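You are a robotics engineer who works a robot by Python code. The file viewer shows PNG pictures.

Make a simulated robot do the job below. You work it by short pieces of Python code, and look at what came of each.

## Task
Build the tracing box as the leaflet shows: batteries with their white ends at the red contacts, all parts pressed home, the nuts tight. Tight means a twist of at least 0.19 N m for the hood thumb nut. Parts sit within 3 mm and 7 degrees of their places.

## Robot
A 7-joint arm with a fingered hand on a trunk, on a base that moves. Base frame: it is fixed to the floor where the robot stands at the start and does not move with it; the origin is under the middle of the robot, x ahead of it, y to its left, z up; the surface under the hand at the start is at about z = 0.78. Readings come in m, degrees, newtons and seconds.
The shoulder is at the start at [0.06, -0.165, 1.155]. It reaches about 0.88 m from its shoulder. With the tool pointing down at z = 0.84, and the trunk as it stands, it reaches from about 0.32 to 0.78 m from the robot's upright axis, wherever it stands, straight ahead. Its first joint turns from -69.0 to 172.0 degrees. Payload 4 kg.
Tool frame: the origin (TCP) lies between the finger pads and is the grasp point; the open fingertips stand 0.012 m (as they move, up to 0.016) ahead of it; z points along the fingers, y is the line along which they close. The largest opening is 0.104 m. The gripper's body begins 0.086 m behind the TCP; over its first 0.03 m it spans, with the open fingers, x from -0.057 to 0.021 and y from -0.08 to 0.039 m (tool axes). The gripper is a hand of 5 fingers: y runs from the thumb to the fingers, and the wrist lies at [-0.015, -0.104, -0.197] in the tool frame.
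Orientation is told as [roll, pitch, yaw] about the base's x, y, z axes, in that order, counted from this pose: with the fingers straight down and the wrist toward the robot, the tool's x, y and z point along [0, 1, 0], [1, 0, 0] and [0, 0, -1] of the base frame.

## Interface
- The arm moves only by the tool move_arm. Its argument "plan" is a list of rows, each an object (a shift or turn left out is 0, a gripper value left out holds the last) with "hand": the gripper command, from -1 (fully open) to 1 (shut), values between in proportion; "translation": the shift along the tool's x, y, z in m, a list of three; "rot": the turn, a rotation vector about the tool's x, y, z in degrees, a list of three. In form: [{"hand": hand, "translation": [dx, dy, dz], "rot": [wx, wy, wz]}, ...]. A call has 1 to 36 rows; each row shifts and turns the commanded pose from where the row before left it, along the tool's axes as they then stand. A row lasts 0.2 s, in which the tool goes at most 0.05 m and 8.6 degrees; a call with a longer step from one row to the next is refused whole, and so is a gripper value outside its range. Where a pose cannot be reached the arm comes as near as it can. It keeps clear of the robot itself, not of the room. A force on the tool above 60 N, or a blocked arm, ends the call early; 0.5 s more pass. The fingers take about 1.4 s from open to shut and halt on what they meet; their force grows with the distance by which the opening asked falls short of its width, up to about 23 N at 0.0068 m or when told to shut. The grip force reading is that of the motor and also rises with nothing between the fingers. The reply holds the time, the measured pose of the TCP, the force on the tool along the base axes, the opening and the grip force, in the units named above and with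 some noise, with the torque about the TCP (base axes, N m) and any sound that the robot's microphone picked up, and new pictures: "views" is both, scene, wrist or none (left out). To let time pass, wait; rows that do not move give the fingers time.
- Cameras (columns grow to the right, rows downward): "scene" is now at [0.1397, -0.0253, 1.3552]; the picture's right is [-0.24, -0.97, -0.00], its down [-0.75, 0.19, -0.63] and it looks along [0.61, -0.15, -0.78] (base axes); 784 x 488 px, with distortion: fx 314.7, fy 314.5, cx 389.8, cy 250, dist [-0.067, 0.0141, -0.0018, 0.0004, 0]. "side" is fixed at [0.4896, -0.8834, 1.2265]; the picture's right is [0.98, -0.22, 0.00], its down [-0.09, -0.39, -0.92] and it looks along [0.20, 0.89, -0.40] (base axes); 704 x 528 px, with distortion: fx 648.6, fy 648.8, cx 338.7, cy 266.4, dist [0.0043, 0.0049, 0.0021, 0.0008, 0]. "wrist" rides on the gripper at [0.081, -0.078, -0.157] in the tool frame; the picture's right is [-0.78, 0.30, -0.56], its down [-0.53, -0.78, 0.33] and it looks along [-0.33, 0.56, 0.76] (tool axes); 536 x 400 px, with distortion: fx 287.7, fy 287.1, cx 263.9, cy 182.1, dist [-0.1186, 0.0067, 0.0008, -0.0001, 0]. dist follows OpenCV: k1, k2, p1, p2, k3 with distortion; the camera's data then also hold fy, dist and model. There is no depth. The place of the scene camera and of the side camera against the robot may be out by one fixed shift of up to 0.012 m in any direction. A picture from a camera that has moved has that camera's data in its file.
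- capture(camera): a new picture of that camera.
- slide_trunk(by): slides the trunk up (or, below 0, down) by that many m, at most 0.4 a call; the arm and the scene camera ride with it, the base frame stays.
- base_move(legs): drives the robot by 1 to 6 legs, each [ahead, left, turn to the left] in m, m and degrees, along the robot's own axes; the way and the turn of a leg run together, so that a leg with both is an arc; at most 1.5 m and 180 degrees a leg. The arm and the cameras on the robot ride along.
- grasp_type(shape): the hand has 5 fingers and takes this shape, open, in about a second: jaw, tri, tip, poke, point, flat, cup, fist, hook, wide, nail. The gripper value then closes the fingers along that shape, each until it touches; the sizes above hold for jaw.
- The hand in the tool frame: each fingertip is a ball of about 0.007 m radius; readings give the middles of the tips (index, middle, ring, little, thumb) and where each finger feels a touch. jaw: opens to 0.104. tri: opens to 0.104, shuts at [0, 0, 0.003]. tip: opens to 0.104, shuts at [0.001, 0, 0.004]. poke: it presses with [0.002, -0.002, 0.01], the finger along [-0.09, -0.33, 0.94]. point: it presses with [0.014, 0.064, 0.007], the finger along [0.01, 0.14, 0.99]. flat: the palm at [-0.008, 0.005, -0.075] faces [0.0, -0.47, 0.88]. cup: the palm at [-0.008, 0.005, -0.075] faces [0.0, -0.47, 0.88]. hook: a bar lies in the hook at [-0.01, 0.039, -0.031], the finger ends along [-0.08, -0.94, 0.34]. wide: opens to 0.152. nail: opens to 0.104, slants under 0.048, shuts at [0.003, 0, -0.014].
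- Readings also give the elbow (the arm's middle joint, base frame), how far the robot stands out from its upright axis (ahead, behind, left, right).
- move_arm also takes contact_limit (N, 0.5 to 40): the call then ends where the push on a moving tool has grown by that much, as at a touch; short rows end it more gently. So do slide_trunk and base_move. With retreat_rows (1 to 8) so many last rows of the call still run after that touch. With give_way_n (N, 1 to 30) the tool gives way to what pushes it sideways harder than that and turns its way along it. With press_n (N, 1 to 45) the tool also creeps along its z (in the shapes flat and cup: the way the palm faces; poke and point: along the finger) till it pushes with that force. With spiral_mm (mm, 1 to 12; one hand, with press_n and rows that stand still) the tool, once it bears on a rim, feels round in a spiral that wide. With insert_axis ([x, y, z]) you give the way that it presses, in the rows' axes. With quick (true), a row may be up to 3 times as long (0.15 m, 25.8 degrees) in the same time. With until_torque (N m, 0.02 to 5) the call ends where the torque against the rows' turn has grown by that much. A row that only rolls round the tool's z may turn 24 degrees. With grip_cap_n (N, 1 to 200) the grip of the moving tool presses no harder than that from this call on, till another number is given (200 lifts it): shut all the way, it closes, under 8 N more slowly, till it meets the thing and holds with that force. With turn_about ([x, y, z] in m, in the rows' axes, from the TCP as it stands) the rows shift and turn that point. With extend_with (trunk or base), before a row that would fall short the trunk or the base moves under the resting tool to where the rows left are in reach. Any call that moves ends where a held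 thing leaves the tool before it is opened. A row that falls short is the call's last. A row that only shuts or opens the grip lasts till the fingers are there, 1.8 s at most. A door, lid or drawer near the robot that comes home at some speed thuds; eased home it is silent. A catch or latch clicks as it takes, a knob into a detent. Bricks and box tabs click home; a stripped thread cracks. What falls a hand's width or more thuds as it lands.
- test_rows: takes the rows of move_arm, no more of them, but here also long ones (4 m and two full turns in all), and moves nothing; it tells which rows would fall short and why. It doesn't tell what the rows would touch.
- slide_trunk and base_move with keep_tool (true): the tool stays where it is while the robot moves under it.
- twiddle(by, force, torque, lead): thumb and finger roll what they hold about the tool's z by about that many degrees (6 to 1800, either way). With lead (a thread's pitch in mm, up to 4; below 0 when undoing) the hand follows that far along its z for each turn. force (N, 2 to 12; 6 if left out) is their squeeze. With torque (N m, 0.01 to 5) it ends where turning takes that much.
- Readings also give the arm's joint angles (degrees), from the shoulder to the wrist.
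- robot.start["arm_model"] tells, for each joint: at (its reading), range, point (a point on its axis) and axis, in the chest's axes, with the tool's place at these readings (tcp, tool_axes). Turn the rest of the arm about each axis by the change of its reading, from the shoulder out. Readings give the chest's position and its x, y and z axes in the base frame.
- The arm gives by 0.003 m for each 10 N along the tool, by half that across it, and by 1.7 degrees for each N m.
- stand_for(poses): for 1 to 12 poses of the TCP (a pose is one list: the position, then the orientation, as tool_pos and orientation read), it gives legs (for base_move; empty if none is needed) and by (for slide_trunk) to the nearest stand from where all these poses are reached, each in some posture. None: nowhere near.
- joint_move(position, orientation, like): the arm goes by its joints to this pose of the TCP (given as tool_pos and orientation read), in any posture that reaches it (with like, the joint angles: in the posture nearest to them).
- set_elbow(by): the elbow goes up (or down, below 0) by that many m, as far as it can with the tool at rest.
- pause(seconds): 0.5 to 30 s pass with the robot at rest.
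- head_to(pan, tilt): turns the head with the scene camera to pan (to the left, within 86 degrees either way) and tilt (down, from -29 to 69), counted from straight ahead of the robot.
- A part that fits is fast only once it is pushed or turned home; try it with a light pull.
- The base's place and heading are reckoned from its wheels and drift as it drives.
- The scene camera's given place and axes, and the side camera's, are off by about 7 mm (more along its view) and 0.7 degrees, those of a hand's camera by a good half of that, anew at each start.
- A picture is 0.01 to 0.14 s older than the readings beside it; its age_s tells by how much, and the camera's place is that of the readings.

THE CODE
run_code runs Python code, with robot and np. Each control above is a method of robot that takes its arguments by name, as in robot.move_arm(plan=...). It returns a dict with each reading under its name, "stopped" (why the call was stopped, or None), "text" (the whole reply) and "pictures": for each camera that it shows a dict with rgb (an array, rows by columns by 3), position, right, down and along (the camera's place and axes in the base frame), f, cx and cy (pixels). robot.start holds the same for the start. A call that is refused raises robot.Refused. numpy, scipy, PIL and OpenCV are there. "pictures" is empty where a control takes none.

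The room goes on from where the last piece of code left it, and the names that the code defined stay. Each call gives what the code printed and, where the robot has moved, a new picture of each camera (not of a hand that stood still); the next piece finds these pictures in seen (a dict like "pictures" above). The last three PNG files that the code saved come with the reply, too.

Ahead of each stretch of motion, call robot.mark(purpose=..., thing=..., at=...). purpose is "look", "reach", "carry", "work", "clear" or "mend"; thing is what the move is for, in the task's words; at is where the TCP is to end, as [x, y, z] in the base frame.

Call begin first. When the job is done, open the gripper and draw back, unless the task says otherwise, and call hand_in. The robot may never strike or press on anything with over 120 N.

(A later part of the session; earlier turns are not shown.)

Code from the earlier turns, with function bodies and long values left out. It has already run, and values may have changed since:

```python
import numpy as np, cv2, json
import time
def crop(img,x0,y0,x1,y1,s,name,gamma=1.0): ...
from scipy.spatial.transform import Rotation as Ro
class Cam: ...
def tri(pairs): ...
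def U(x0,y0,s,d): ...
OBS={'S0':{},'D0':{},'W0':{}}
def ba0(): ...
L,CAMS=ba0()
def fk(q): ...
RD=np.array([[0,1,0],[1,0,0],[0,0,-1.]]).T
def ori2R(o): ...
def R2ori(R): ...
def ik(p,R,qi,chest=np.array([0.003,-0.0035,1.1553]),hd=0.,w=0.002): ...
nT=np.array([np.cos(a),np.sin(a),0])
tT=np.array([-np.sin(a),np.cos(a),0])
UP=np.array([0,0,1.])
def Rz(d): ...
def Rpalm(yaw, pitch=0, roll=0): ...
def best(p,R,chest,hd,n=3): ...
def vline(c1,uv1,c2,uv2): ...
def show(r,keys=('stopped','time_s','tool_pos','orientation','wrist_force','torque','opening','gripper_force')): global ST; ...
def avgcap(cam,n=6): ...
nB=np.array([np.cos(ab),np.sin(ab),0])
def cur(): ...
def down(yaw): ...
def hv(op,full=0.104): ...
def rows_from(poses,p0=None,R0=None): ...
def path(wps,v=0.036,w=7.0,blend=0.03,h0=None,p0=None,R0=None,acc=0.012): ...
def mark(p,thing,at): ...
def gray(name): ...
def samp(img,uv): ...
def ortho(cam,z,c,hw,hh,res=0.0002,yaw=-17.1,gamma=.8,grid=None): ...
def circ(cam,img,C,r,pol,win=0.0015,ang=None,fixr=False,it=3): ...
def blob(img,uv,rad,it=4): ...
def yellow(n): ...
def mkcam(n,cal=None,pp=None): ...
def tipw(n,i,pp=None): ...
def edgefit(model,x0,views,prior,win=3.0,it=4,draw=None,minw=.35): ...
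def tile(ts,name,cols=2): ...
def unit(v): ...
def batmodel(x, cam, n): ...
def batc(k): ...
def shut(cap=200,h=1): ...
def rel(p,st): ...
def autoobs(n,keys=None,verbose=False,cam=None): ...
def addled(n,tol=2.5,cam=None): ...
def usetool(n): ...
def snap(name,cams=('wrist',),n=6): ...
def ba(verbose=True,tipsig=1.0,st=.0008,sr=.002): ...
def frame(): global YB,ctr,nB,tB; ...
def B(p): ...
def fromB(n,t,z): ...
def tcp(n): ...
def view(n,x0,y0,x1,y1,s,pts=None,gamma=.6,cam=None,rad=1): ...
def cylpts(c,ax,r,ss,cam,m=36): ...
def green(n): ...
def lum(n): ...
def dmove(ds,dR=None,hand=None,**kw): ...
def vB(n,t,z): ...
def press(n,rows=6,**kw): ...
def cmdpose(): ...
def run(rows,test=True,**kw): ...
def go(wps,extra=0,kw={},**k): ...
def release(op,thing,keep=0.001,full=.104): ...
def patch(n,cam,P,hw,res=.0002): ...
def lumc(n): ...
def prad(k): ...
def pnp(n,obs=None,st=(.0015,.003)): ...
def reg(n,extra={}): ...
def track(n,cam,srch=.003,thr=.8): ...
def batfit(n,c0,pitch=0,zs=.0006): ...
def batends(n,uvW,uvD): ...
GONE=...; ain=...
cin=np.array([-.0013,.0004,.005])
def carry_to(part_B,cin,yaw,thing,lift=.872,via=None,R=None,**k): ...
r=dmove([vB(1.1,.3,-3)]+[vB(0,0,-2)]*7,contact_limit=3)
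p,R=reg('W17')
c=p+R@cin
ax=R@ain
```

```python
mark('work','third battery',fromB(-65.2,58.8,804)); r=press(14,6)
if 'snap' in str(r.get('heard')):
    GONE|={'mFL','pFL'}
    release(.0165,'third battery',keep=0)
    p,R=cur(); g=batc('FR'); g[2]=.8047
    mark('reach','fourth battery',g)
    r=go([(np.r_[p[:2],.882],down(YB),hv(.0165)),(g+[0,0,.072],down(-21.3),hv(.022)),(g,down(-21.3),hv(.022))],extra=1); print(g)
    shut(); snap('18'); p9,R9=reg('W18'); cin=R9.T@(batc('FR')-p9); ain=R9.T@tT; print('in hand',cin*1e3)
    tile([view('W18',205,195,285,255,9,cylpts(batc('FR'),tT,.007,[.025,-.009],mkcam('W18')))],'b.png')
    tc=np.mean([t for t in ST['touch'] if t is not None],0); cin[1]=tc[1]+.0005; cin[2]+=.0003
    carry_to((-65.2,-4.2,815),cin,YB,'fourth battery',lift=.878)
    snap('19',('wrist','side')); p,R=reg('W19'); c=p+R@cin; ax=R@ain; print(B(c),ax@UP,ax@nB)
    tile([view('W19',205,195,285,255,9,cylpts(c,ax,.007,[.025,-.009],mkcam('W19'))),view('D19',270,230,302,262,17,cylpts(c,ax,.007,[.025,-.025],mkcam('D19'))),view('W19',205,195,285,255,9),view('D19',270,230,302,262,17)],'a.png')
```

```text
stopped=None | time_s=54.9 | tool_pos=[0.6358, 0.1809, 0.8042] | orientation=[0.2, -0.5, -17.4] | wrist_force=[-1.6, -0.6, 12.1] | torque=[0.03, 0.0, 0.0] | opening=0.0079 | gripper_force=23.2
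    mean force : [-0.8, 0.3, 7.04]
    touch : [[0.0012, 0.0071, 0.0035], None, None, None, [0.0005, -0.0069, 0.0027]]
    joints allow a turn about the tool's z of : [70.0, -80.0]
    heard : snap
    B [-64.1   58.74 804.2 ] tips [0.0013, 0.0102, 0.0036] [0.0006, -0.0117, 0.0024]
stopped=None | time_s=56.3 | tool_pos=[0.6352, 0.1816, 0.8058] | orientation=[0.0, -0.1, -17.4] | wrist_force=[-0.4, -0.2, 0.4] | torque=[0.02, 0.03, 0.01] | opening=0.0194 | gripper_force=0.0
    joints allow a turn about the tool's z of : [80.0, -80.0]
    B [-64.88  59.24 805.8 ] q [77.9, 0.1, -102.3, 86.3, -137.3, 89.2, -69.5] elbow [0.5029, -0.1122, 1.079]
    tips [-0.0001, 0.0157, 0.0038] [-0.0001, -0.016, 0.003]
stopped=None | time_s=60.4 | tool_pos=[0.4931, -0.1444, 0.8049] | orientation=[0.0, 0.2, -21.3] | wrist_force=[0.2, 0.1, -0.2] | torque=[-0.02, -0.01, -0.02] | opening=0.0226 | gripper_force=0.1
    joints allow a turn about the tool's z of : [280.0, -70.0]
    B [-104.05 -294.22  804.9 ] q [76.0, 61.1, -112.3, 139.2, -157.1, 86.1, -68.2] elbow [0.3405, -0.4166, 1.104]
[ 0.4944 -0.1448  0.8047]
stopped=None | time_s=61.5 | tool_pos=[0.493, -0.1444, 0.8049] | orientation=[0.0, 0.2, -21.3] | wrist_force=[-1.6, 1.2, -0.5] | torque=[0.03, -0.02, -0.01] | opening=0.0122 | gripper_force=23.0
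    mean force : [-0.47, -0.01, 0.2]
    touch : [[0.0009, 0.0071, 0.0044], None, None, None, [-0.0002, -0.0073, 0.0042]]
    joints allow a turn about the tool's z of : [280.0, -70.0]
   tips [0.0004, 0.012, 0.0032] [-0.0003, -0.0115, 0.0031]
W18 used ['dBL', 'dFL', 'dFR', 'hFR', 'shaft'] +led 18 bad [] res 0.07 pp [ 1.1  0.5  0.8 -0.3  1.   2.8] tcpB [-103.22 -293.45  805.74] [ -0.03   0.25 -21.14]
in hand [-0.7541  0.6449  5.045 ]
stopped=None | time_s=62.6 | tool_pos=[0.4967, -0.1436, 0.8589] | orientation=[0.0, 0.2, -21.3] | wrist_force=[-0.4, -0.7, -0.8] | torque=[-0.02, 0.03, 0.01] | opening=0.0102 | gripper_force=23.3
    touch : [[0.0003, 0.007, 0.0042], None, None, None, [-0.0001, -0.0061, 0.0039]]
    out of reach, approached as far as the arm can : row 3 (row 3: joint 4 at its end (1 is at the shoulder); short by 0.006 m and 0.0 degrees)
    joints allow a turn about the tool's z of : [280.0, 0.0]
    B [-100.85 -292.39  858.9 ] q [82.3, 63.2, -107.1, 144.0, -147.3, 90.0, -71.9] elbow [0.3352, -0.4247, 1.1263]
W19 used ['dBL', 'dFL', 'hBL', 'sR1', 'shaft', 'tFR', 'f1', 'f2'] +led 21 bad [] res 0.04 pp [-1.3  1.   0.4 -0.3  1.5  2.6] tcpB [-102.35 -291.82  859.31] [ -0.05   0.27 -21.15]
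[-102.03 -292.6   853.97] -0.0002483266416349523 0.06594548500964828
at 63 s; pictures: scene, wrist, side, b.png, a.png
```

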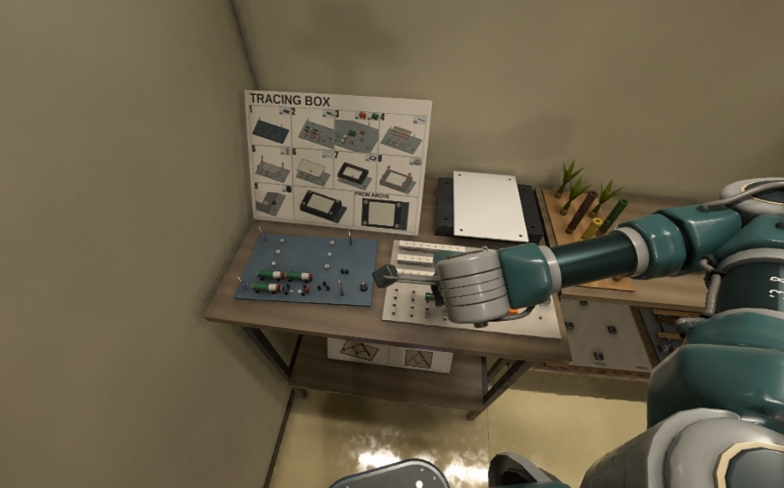

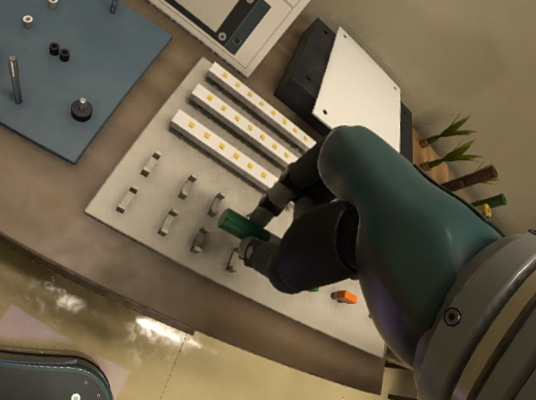

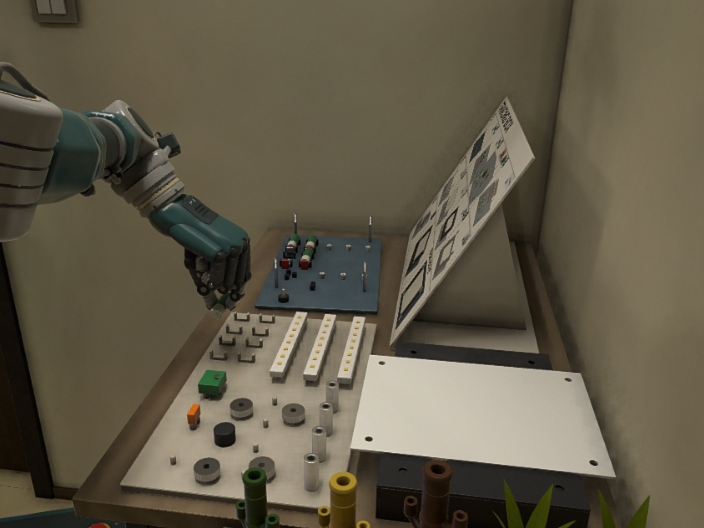

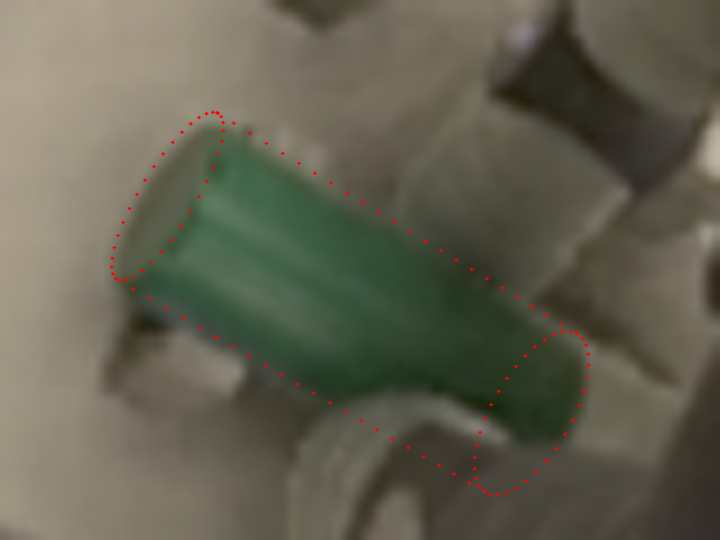

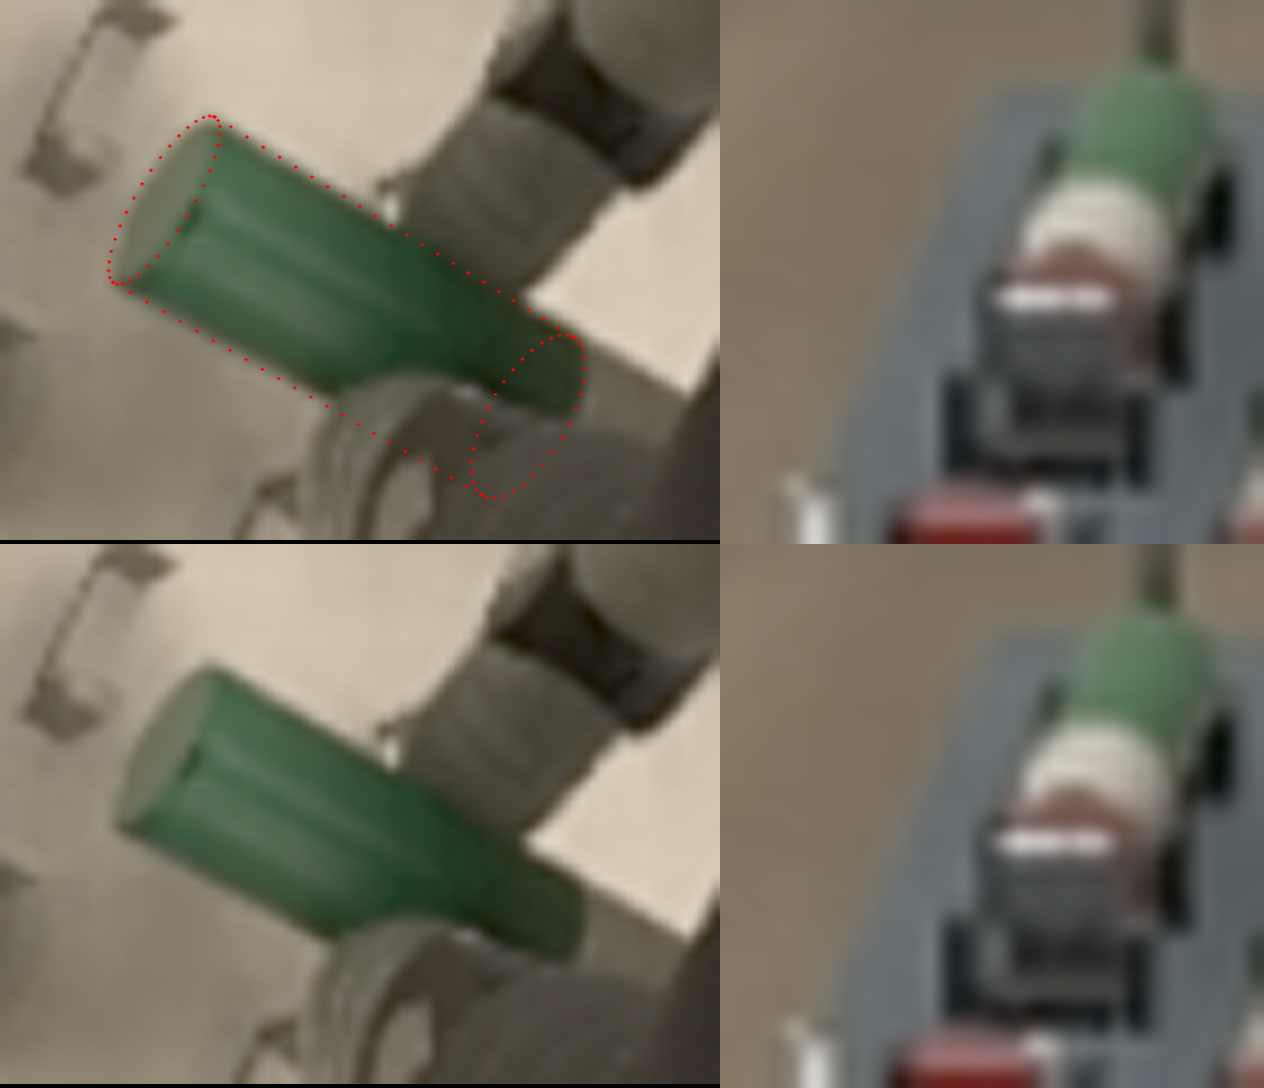

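```python
R=down(YB); tg=fromB(-65.2,-4.2,815)-R@cin; mark('carry','fourth battery',tg)
go([(np.array([.545,-.07,.878]),down(-20)),(np.r_[tg[:2],.875],R),(tg,R)],extra=1)
snap('20',('wrist','side')); p,R=reg('W20'); c=p+R@cin; ax=R@ain; print(B(c),ax@UP,ax@nB)
tile([view('W20',205,195,285,255,9,cylpts(c,ax,.007,[.025,-.009],mkcam('W20'))),view('D20',270,230,302,262,17,cylpts(c,ax,.007,[.025,-.025],mkcam('D20'))),view('W20',205,195,285,255,9),view('D20',270,230,302,262,17)],'a.png')
```

```text
stopped=None | time_s=65.8 | tool_pos=[0.6186, 0.1209, 0.8195] | orientation=[0.1, -0.3, -17.3] | wrist_force=[0.3, 0.0, -0.5] | torque=[-0.01, -0.01, -0.01] | opening=0.0102 | gripper_force=22.9
    touch : [[0.0007, 0.0068, 0.0038], None, None, None, [-0.0004, -0.0058, 0.0044]]
    joints allow a turn about the tool's z of : [270.0, -80.0]
    B [-62.76  -3.66 819.5 ] q [81.0, 10.4, -102.7, 100.6, -136.5, 91.8, -67.0] elbow [0.5021, -0.1711, 1.0883]
W20 used ['sL2', 'sL3', 'tFL', 'mFR'] +led 0 bad [] res 0.08 pp [-2.   0.9  1.4 -2.8 -0.2  1.6] tcpB [-64.92  -3.35 820.87] [ -0.05  -0.36 -17.21]
[-64.48  -4.11 815.53] -0.00024261282959702412 -0.002840189880378349
at 66 s; pictures: scene, wrist, side, a.png
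```

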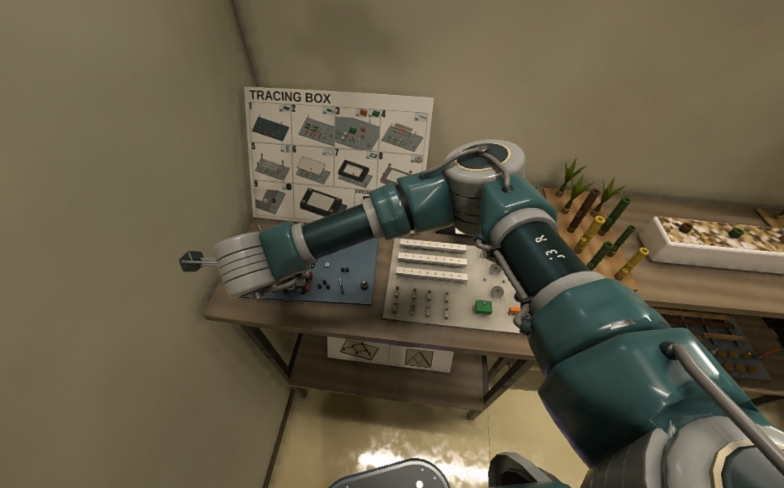

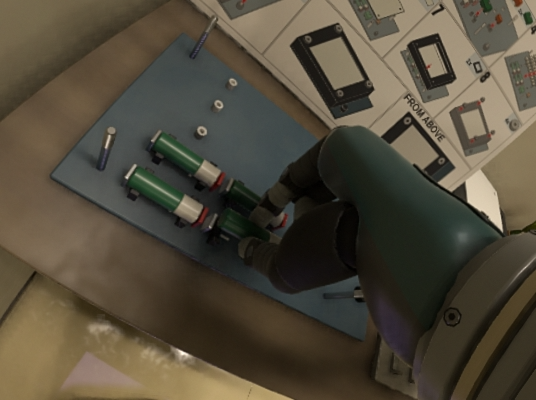

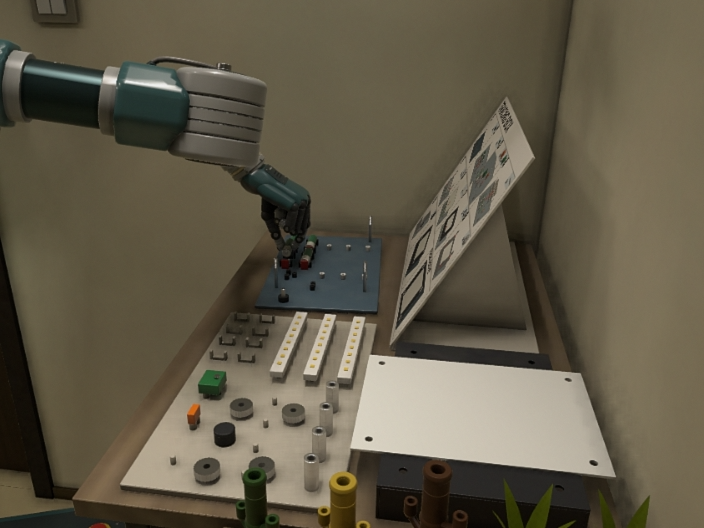

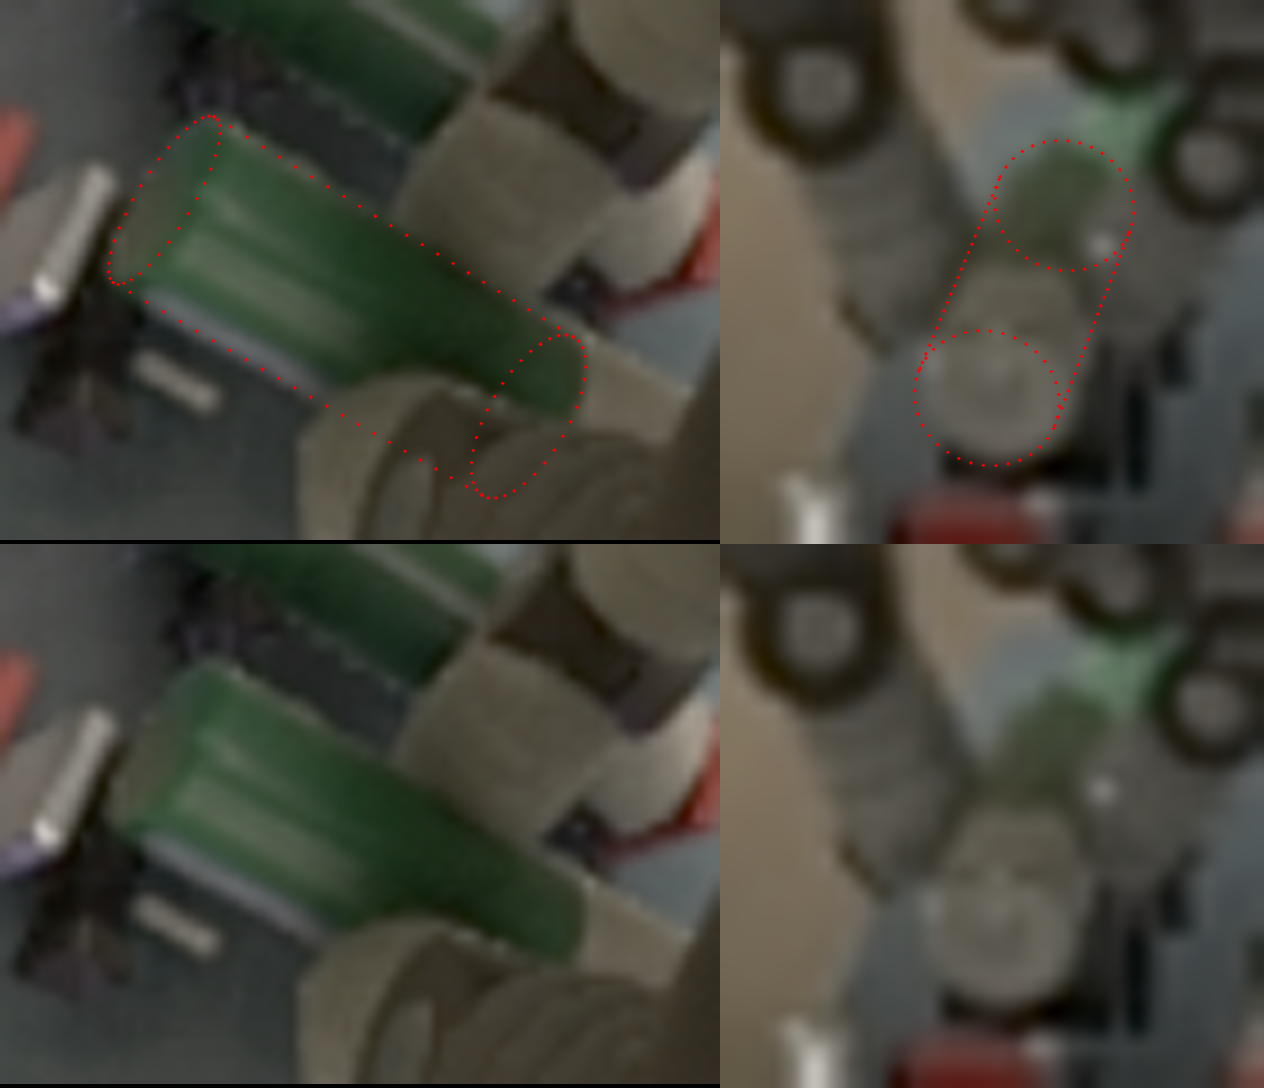

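```python
print(ST['chest position'])
r=dmove([vB(-.6,-.3,-3)]+[vB(0,0,-2)]*7,contact_limit=3)
snap('21',('wrist','side')); p,R=reg('W21'); c=p+R@cin; ax=R@ain; print(B(c),ax@UP)
tile([view('W21',205,195,285,255,9,cylpts(c,ax,.007,[.025,-.009],mkcam('W21'))),view('D21',270,236,302,268,17,cylpts(c,ax,.007,[.025,-.025],mkcam('D21')))],'a.png')
tile([view('W8',305,275,385,345,8),view('W2',315,300,400,370,8),view('D0',190,360,240,440,8),view('W19',300,265,380,320,8)],'b.png')
```

```text
[0.1144, 0.0337, 1.1469]
stopped=stopped in row 7: the force on the tool changed by as much as was asked; the commanded pose now lies on the row's line, as far along as the tool got | time_s=67.7 | tool_pos=[0.6154, 0.1215, 0.8109] | orientation=[0.1, -0.3, -17.3] | wrist_force=[1.2, 1.4, 1.1] | torque=[-0.01, 0.02, -0.04] | opening=0.0102 | gripper_force=23.1
    touch : [[0.0015, 0.0069, 0.0039], None, None, None, [0.0005, -0.006, 0.0035]]
    joints allow a turn about the tool's z of : [270.0, -80.0]
    stopped in row 7 : the force on the tool changed by as much as was asked; the commanded pose now lies on the row's line, as far along as the tool got
    B [-65.99  -4.03 810.9 ] tips [0.0004, 0.012, 0.0032] [-0.0003, -0.0103, 0.0025]
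W21 used ['sL2', 'tFL'] +led 0 bad [] res 0.02 pp [-0.5  0.4  0.1 -0.4 -0.7  0.5] tcpB [-66.64  -3.77 811.04] [  0.09  -0.34 -17.27]
[-66.21  -4.52 805.69] 0.0021748549014687975
at 68 s; pictures: scene, wrist, side, a.png, b.png
```

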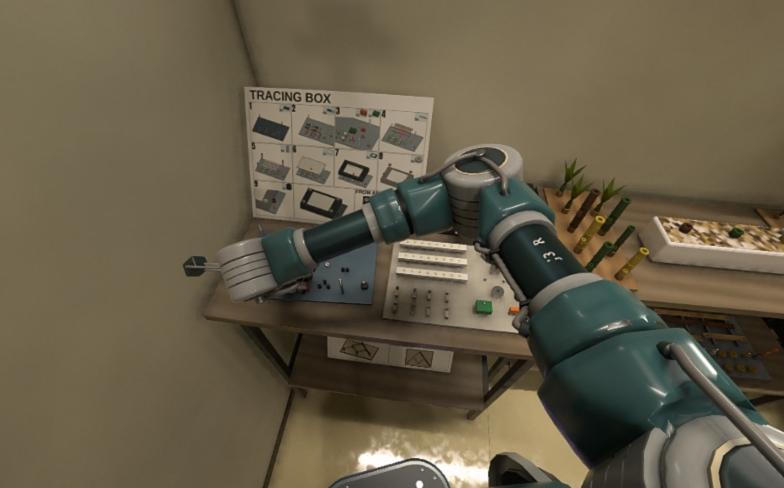

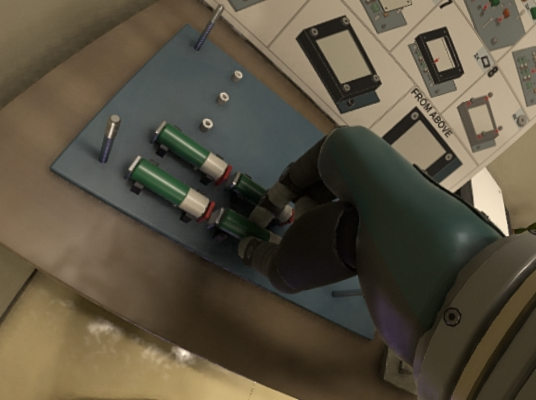

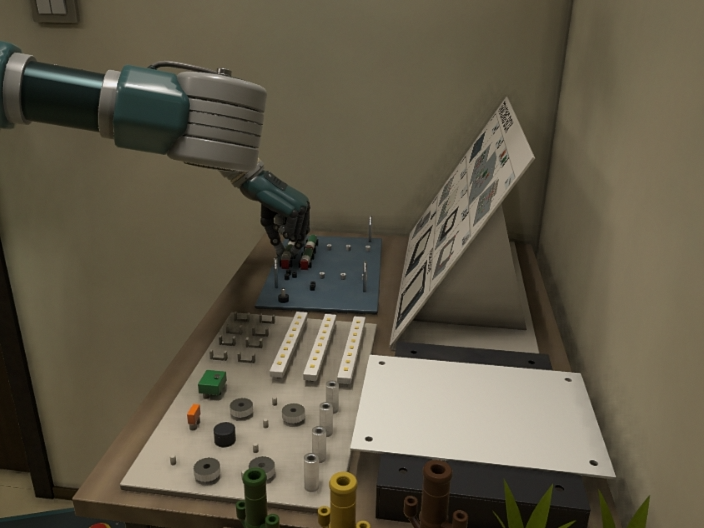

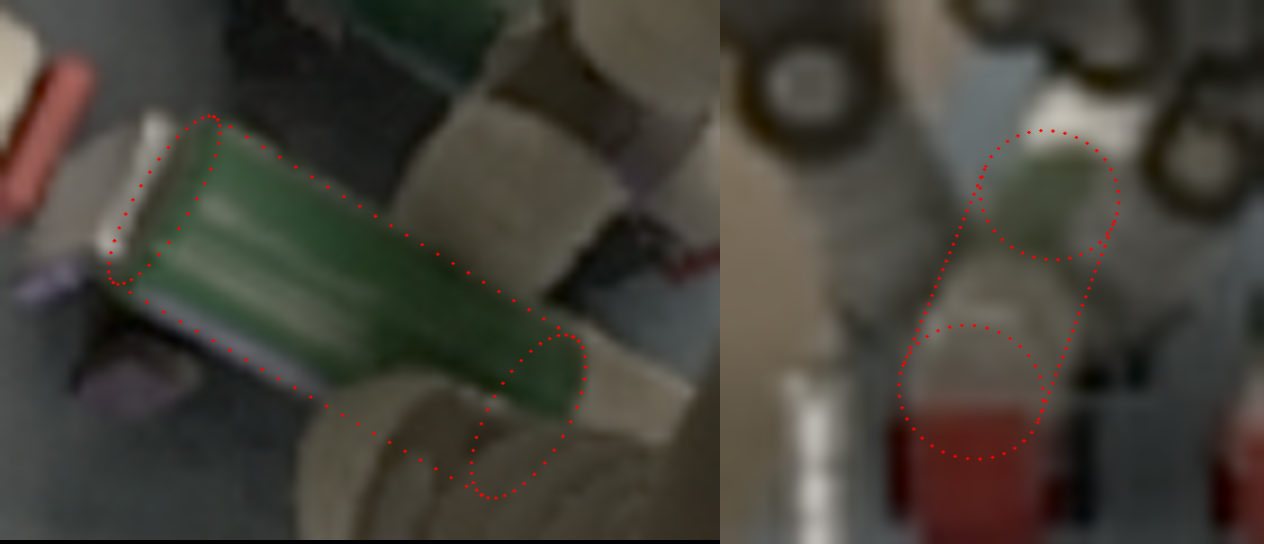

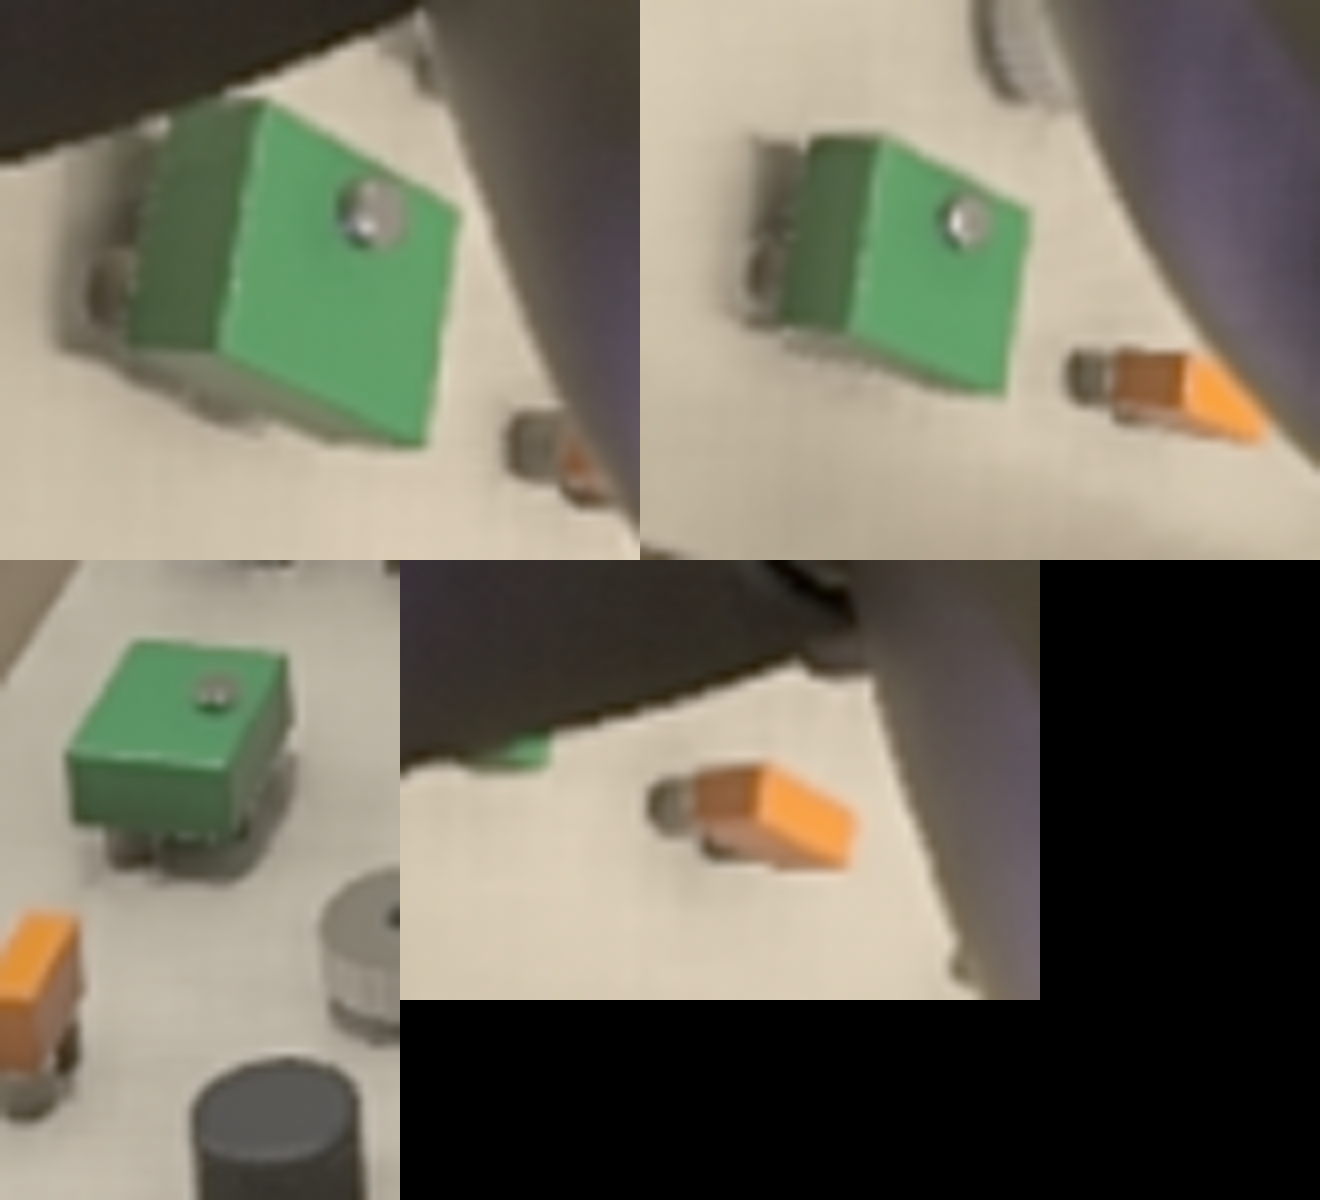

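```python
mark('work','fourth battery',fromB(-65.2,-3.5,804)); r=press(14,6)
if 'snap' in str(r.get('heard')):
    GONE|={'mFR','pFR'}; release(.0165,'fourth battery',keep=0)
OBS['W8'].update(U(305,275,8,dict(GBL=(264,100),GBR=(460,212),GFR=(425,446),GFL=(219,349),GbFL=(130,347),gdot=(374,211))))
OBS['W2'].update(U(315,300,8,dict(GBL=(245,135),GBR=(391,212),GFR=(363,395),GFL=(208,328),GbFL=(140,326),OBL=(550,352),OFL=(543,405))))
OBS['D0'].update(U(190,360,8,dict(GFL=(135,81),GBL=(286,94),GBR=(229,203),GFR=(66,191),OFL=(30,352),OBL=(79,355),OBR=(33,441))))
OBS['W19'].update(U(300,265,8,dict(OBL=(370,202),OBR=(457,258),OFR=(448,309),OFL=(357,258))))
for n in ['W4','W9','W7','W14','W17','W21','W20','W16']: OBS.pop(n,None)
for n in OBS:
    if n[0]=='W' and n not in('W0','W1','W2','W3','W5','W8'):
        for k in ['hBL','hFR','dBL','dFR']: OBS[n].pop(k,None)
t=time.time(); ba(); print(time.time()-t,YB)
def Tt(p): return (np.array([p@nT,p@tT,p[2]])*1e3).round(2)
for k in ['GFL','GFR','GBL','GBR','GbFL','gdot','OFL','OBL','OBR','l1a','l1h','l2a','l2h','l3a','l3h','sp1','sp2','sp3','sp4','n1','n2','n3','n4','knob']: print(k,Tt(L[k]))
for k in ['sL1','sL2','sL3','sR1','sR2','sR3','tFL','tFR','tBL','tBR','shaft','g1','g2','g3','f1','f2']: print(k,B(L[k]))
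```

```text
stopped=None | time_s=69.2 | tool_pos=[0.6171, 0.1211, 0.804] | orientation=[0.1, -0.5, -17.3] | wrist_force=[-2.5, -1.2, 13.5] | torque=[0.02, -0.01, 0.0] | opening=0.0103 | gripper_force=23.4
    mean force : [-2.13, 1.19, 7.8]
    touch : [[0.0008, 0.0062, 0.0043], None, None, None, [-0.0001, -0.0069, 0.0039]]
    joints allow a turn about the tool's z of : [270.0, -80.0]
    heard : snap
    B [-64.25  -3.91 804.  ] tips [0.0004, 0.012, 0.0032] [-0.0003, -0.0103, 0.0025]
stopped=None | time_s=70.4 | tool_pos=[0.6166, 0.1207, 0.8036] | orientation=[0.0, -0.3, -17.3] | wrist_force=[-1.0, 0.0, 0.3] | torque=[-0.01, -0.03, 0.0] | opening=0.0173 | gripper_force=0.0
    joints allow a turn about the tool's z of : [270.0, -80.0]
    B [-64.61  -4.44 803.6 ] q [79.6, 10.1, -104.1, 99.6, -138.0, 90.6, -66.2] elbow [0.5031, -0.1688, 1.0822]
    tips [0.0006, 0.0134, 0.0046] [0.0002, -0.0154, 0.0016]
wrist [ 3.8771  0.6568 -1.4317 -1.0511 -0.3918 -3.6195] sd [0.5404 0.4888 0.5249 1.9498 1.9261 1.4829]
S0 53 0.21 {'dcFR': 0.8} 
D0 81 0.08 {'tFR': 0.8, 'GBR': 0.8} 
W0 55 0.1 {'cBR': 0.8, 'trFL': 0.7} [ 0.1 -0.1 -0.2  0.2 -0.6 -0.4]
W2 33 0.19 {'trBL': 0.8} [ 0.8  0.1  0.4  0.7 -1.2 -2.5]
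W1 54 0.11 {'cFR': 0.9} [ 0.5  0.  -0.4 -0.3  1.4 -2.4]
W3 20 0.14 {'trFL': 1.0} [-0.6 -1.1 -0.8 -1.   1.1  0.5]
W5 19 0.08 {} [ 0.1  0.6  0.8  1.  -0.5 -0.9]
W6 10 0.06 {} [ 0.3  0.5 -0.2  0.6 -0.6 -0. ]
W8 30 0.08 {} [-0.4 -0.1 -0.1  2.3  2.   3.3]
W10 11 0.1 {} [ 0.  -0.9  0.4  0.3 -0.9 -0.4]
W11 8 0.09 {} [ 0.2 -1.  -0.  -0.   0.   0.1]
W12 11 0.1 {} [-0.9  0.8  0.5 -0.6 -0.1  0.1]
W13 9 0.09 {} [-0.  -0.  -0.2 -1.1  0.9 -0.3]
W15 16 0.07 {} [-0.3  0.2 -0.2 -1.1 -0.5  0.9]
W18 20 0.06 {} [ 1.3  0.2  0.5 -0.6  0.1  0.9]
W19 30 0.07 {} [-1.   0.5 -0.2 -0.3 -0.8  1.5]
{'W1': [[-0.7, 1.4]], 'W2': [[-0.2, -0.4], [1.3, -0.6]], 'D1': [[-0.6, 0.5], [-0.2, 1.0]], 'D2': [[-0.8, -0.4], [0.3, -1.1]], 'W3': [[0.5, -1.4]]}
3.2392632961273193 -17.23426112247857
GFL [518.52 -33.33 809.41]
GFR [518.56 -61.89 809.68]
GBL [541.55 -33.29 809.51]
GBR [541.26 -61.7  809.91]
GbFL [517.73 -31.6  800.15]
gdot [535.96 -47.47 812.04]
OFL [526.58 -98.38 809.49]
OBL [533.65 -98.42 809.84]
OBR [ 533.47 -116.76  809.47]
l1a [597.6  115.15 806.43]
l1h [597.06  -0.88 806.6 ]
l2a [637.63 115.1  806.29]
l2h [637.12  -0.81 806.16]
l3a [677.56 115.01 806.21]
l3h [677.02  -1.01 806.29]
sp1 [670.13 -57.74 822.59]
sp2 [669.69 -97.44 822.45]
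sp3 [ 669.36 -137.7   822.42]
sp4 [ 669.16 -177.49  822.36]
n1 [573.32 -79.83 800.98]
n2 [631.22 -80.67 800.87]
n3 [ 568.33 -179.15  801.05]
n4 [ 619.44 -169.56  800.94]
knob [ 568.89 -125.27  803.87]
sL1 [ -1.72  59.77 796.35]
sL2 [ 32.17  59.8  796.22]
sL3 [ 66.16  59.78 796.11]
sR1 [ -1.74 -59.85 796.12]
sR2 [ 32.17 -59.79 796.01]
sR3 [ 66.15 -59.72 795.92]
tFL [-67.28 102.66 838.33]
tFR [ -67.48 -102.81  838.  ]
tBL [ 67.66 101.85 837.78]
tBR [  67.9  -103.16  837.52]
shaft [ -49.63 -145.83  807.41]
g1 [-56.66 -53.3  796.36]
g2 [-45.86 -62.2  796.57]
g3 [-56.63 -71.04 796.39]
f1 [-12.1  -94.7  796.84]
f2 [ -12.38 -104.76  796.64]
at 70 s; pictures: scene, wrist, side
```

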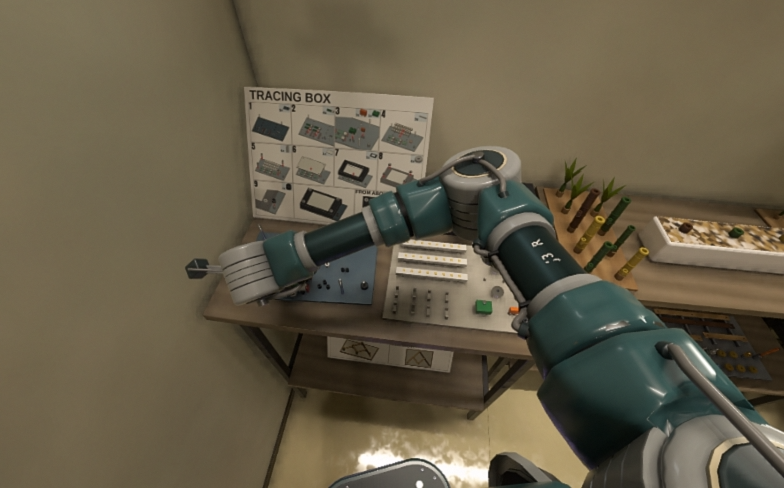

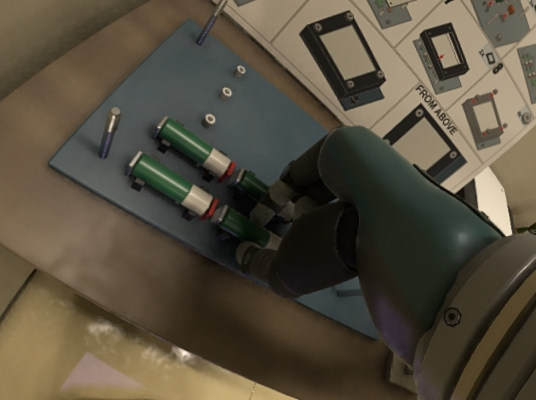

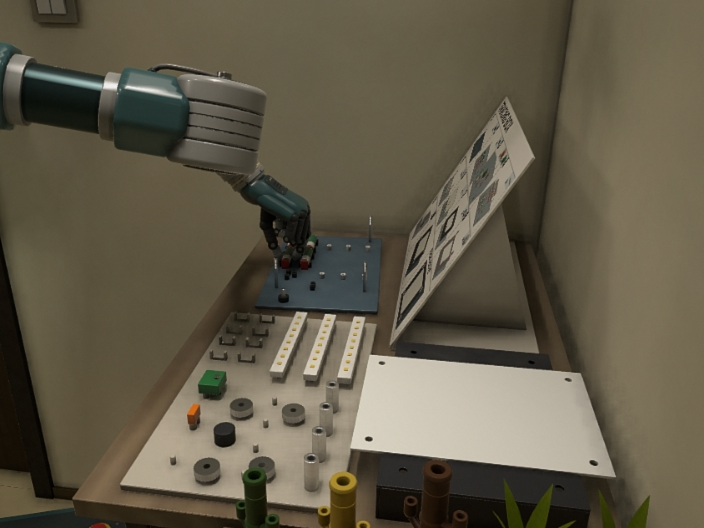

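```python
def fromT(n,t,z): return (nT*n+tT*t+UP*z)*1e-3
def lean(yaw,roll=0,pitch=0): return Rz(yaw)@Ro.from_euler('x',roll,degrees=True).as_matrix()@Ro.from_euler('y',pitch,degrees=True).as_matrix()@RD
ch=np.array(ST['chest position']); qn=np.array(ST['joint angles'])
for nm,P_ in [('green',(530,-47.5)),('orange',(530,-107.6)),('n1',(573,-80)),('n3',(568,-179)),('knob',(569,-125))]:
  for ro in(0,-12):
    for z in(808,850):
        q,e,er=ik(fromT(*P_,z),lean(-21.2,ro),np.array([70,60,-105,135,-155,85,-70.]),ch); print(nm,ro,z,q.round(),round(e,4))
```

```text
green 0 808 [  24.   83.  -58.  140. -159.   72.  -88.] 0.0
green 0 850 [  30.   87.  -55.  144. -151.   74.  -91.] 0.0
green -12 808 [  57.   75.  -90.  140. -158.   88.  -89.] 0.0
green -12 850 [  65.   77.  -89.  143. -150.   91.  -92.] 0.0
orange 0 808 [  34.   96.  -73.  139. -161.   57.  -85.] 0.0
orange 0 850 [  42.  101.  -72.  142. -151.   58.  -91.] 0.0
orange -12 808 [  22.   87.  -58.  140. -160.   77.  -94.] 0.0
orange -12 850 [   5.   93.  -33.  144. -151.   78.  -95.] 0.0
n1 0 808 [  16.   87.  -47.  133. -153.   62.  -94.] 0.0
n1 0 850 [  17.   91.  -41.  136. -145.   64.  -96.] 0.0
n1 -12 808 [  50.   80.  -79.  133. -155.   79.  -97.] 0.0
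n1 -12 850 [  55.   83.  -77.  136. -148.   82. -101.] 0.0
n3 0 808 [  52.  103.  -89.  128. -152.   42.  -98.] 0.0
n3 0 850 [  51.  108.  -81.  131. -142.   43. -105.] 0.0
n3 -12 808 [  27.   98.  -64.  131. -156.   58.  -97.] 0.0
n3 -12 850 [  30.  103.  -60.  134. -148.   58. -101.] 0.0
knob 0 808 [  34.   96.  -69.  132. -154.   51.  -92.] 0.0
knob 0 850 [  38.  100.  -66.  135. -145.   53.  -97.] 0.0
knob -12 808 [  22.   88.  -53.  133. -155.   71.  -99.] 0.0
knob -12 850 [  -0.   94.  -26.  137. -148.   71. -100.] 0.0
at 70 s; pictures: none, as the robot has not moved
```

```python
GC=(L['GFL']+L['GFR']+L['GBL']+L['GBR'])/4; GC[2]=.8096
Rg=lean(-21.2,-12); g=GC+[0,0,-.0048]-Rg@[0,0.0005,.0035]
p,R=cur(); mark('reach','green part',g)
r=go([(np.r_[p[:2],.884],down(YB),hv(.0165)),(fromT(585,70,880),lean(-20,-7),hv(.028)),(np.r_[g[:2],.842]+nT*.004,Rg,hv(.033)),(g,Rg,hv(.033))],extra=1,blend=.025); print(g)
snap('22'); p,R=reg('W22'); print(R.T@(GC-p)*1e3)
def boxpts(c,Rb,h,m=12):
    # c: centre of top face; Rb columns n,t,up ; h=(n half,t half,height)
    V=np.array([[a*h[0],b*h[1],z] for z in(0,-h[2]) for a,b in[(-1,-1),(1,-1),(1,1),(-1,1)]]); E=[(i,(i+1)%4) for i in range(4)]+[(4+i,4+(i+1)%4) for i in range(4)]+[(i,i+4) for i in range(4)]
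    return c+np.vstack([np.linspace(V[a],V[b],m) for a,b in E])@Rb.T
RT=Rz(-21.2); GH=(.0114,.0142,.0105)
tile([view('W22',200,170,310,280,9,boxpts(GC,RT,GH))],'a.png')
```

```text
stopped=None | time_s=74.3 | tool_pos=[0.4769, -0.2337, 0.8086] | orientation=[-11.8, 0.0, -21.0] | wrist_force=[0.5, -0.2, -0.6] | torque=[-0.03, -0.04, -0.01] | opening=0.0329 | gripper_force=0.1
    joints allow a turn about the tool's z of : [280.0, -60.0]
    B [ -93.37 -384.51  808.6 ] q [80.9, 72.2, -117.2, 139.6, -156.7, 86.1, -81.6] elbow [0.2858, -0.4505, 1.1245]
[ 0.4775 -0.2335  0.8082]
W22 used ['dFL'] +led 13 bad ['sp1'] res 0.04 pp [ 0.6  0.9  0.9 -0.6 -0.8 -0.8] tcpB [ -93.05 -383.47  809.45] [-11.81  -0.06 -21.05]
[-1.3457  0.7489  0.129 ]
at 74 s; pictures: scene, wrist, side, a.png
```

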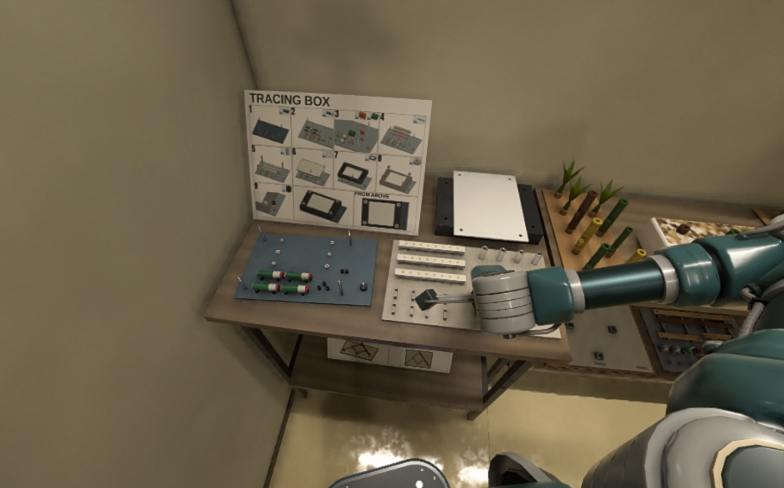

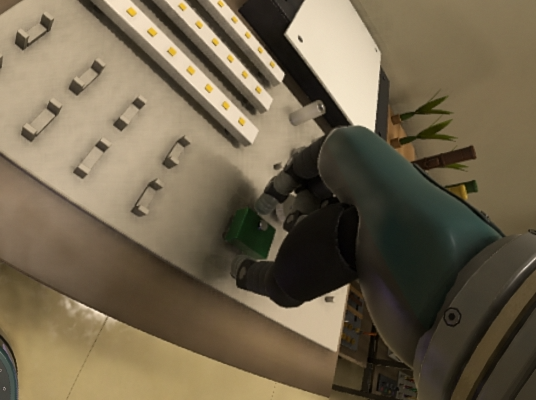

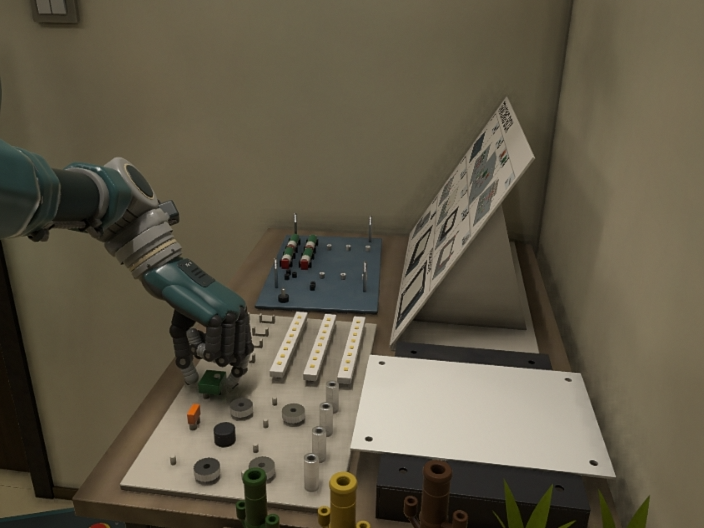

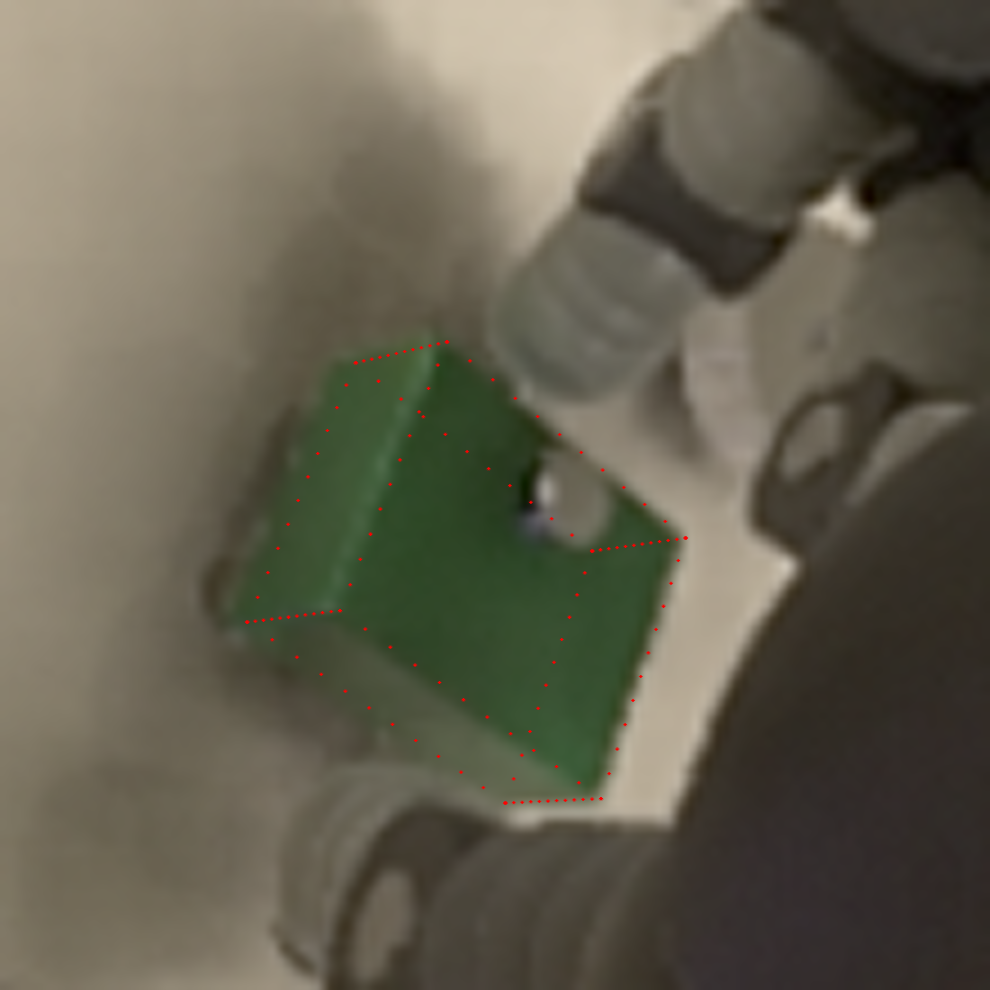

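```python
R=cur()[1]
r=show(robot.move_arm(plan=[{'translation':[float(v) for v in R.T@[0,0,-.0015]]},{'hand':1}])); print(r['fingertips'])
snap('23'); p,R=reg('W23')
GC2=GC+tT*.0006; GH=(.0114,.0142,.012)
cin=R.T@(GC2-p); Rin=R.T@RT; print(cin*1e3)
tile([view('W23',200,170,310,280,9,boxpts(GC2,RT,GH))],'b.png')
Rb=Rz(YB)@Rin.T; tg=fromB(-51.25,-62.2,824)-Rb@cin; p0,R0=cur(); mark('carry','green part',tg-[0,0,.015])
r=go([(p0+[0,0,.032],R0),(fromT(590,60,878),lean(-20,-12)),(fromB(-40,-75,875),Rb),(tg+[0,0,.025],Rb),(tg,Rb)],extra=1,blend=.02)
snap('24',('wrist','side')); p,R=reg('W24'); c=p+R@cin; print(B(c))
tile([view('W24',200,170,310,280,7,boxpts(c,R@Rin,GH)),view('D24',270,230,325,290,10,boxpts(c,R@Rin,GH)),view('W24',200,170,310,280,7),view('D24',270,230,325,290,10)],'a.png')
```

```text
stopped=None | time_s=76.0 | tool_pos=[0.4781, -0.2337, 0.8066] | orientation=[-11.8, 0.1, -21.1] | wrist_force=[-0.5, -0.6, 0.8] | torque=[-0.02, 0.0, 0.02] | opening=0.0185 | gripper_force=23.7
    touch : [[0.0001, 0.0131, 0.0042], None, None, None, [0.0003, -0.0101, 0.0025]]
    joints allow a turn about the tool's z of : [280.0, -60.0]
[[-0.0004, 0.0159, 0.0048], [-0.0081, -0.0029, -0.0534], [-0.0245, -0.0071, -0.06], [-0.0357, -0.0078, -0.067], [0.0006, -0.0158, 0.0026]]
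W23 used ['dFL'] +led 13 bad [] res 0.06 pp [-1.   0.8  0.7 -0.2 -2.3  0.6] tcpB [ -93.41 -383.71  807.33] [-11.76  -0.03 -21.07]
[-0.9304  1.0939 -2.1291]
stopped=None | time_s=79.8 | tool_pos=[0.6126, 0.0623, 0.8209] | orientation=[-11.6, 0.1, -17.2] | wrist_force=[0.1, -0.6, -0.3] | torque=[0.0, -0.01, 0.01] | opening=0.0181 | gripper_force=23.3
    touch : [[-0.0001, 0.0129, 0.0031], None, None, None, [0.0001, -0.0105, 0.003]]
    joints allow a turn about the tool's z of : [270.0, -80.0]
    B [-51.46 -61.6  820.9 ] q [82.6, 13.3, -105.2, 101.7, -132.8, 97.2, -73.8] elbow [0.5058, -0.1916, 1.1019]
W24 used ['sL2', 'sL3', 'sR1', 'sR3', 'f1'] +led 0 bad [] res 0.11 pp [-0.3  0.2 -0.4  0.2  0.2 -0.3] tcpB [-51.8  -61.45 820.5 ] [-11.59   0.11 -17.22]
[-50.7  -61.93 822.77]
at 80 s; pictures: scene, wrist, side, b.png, a.png
```

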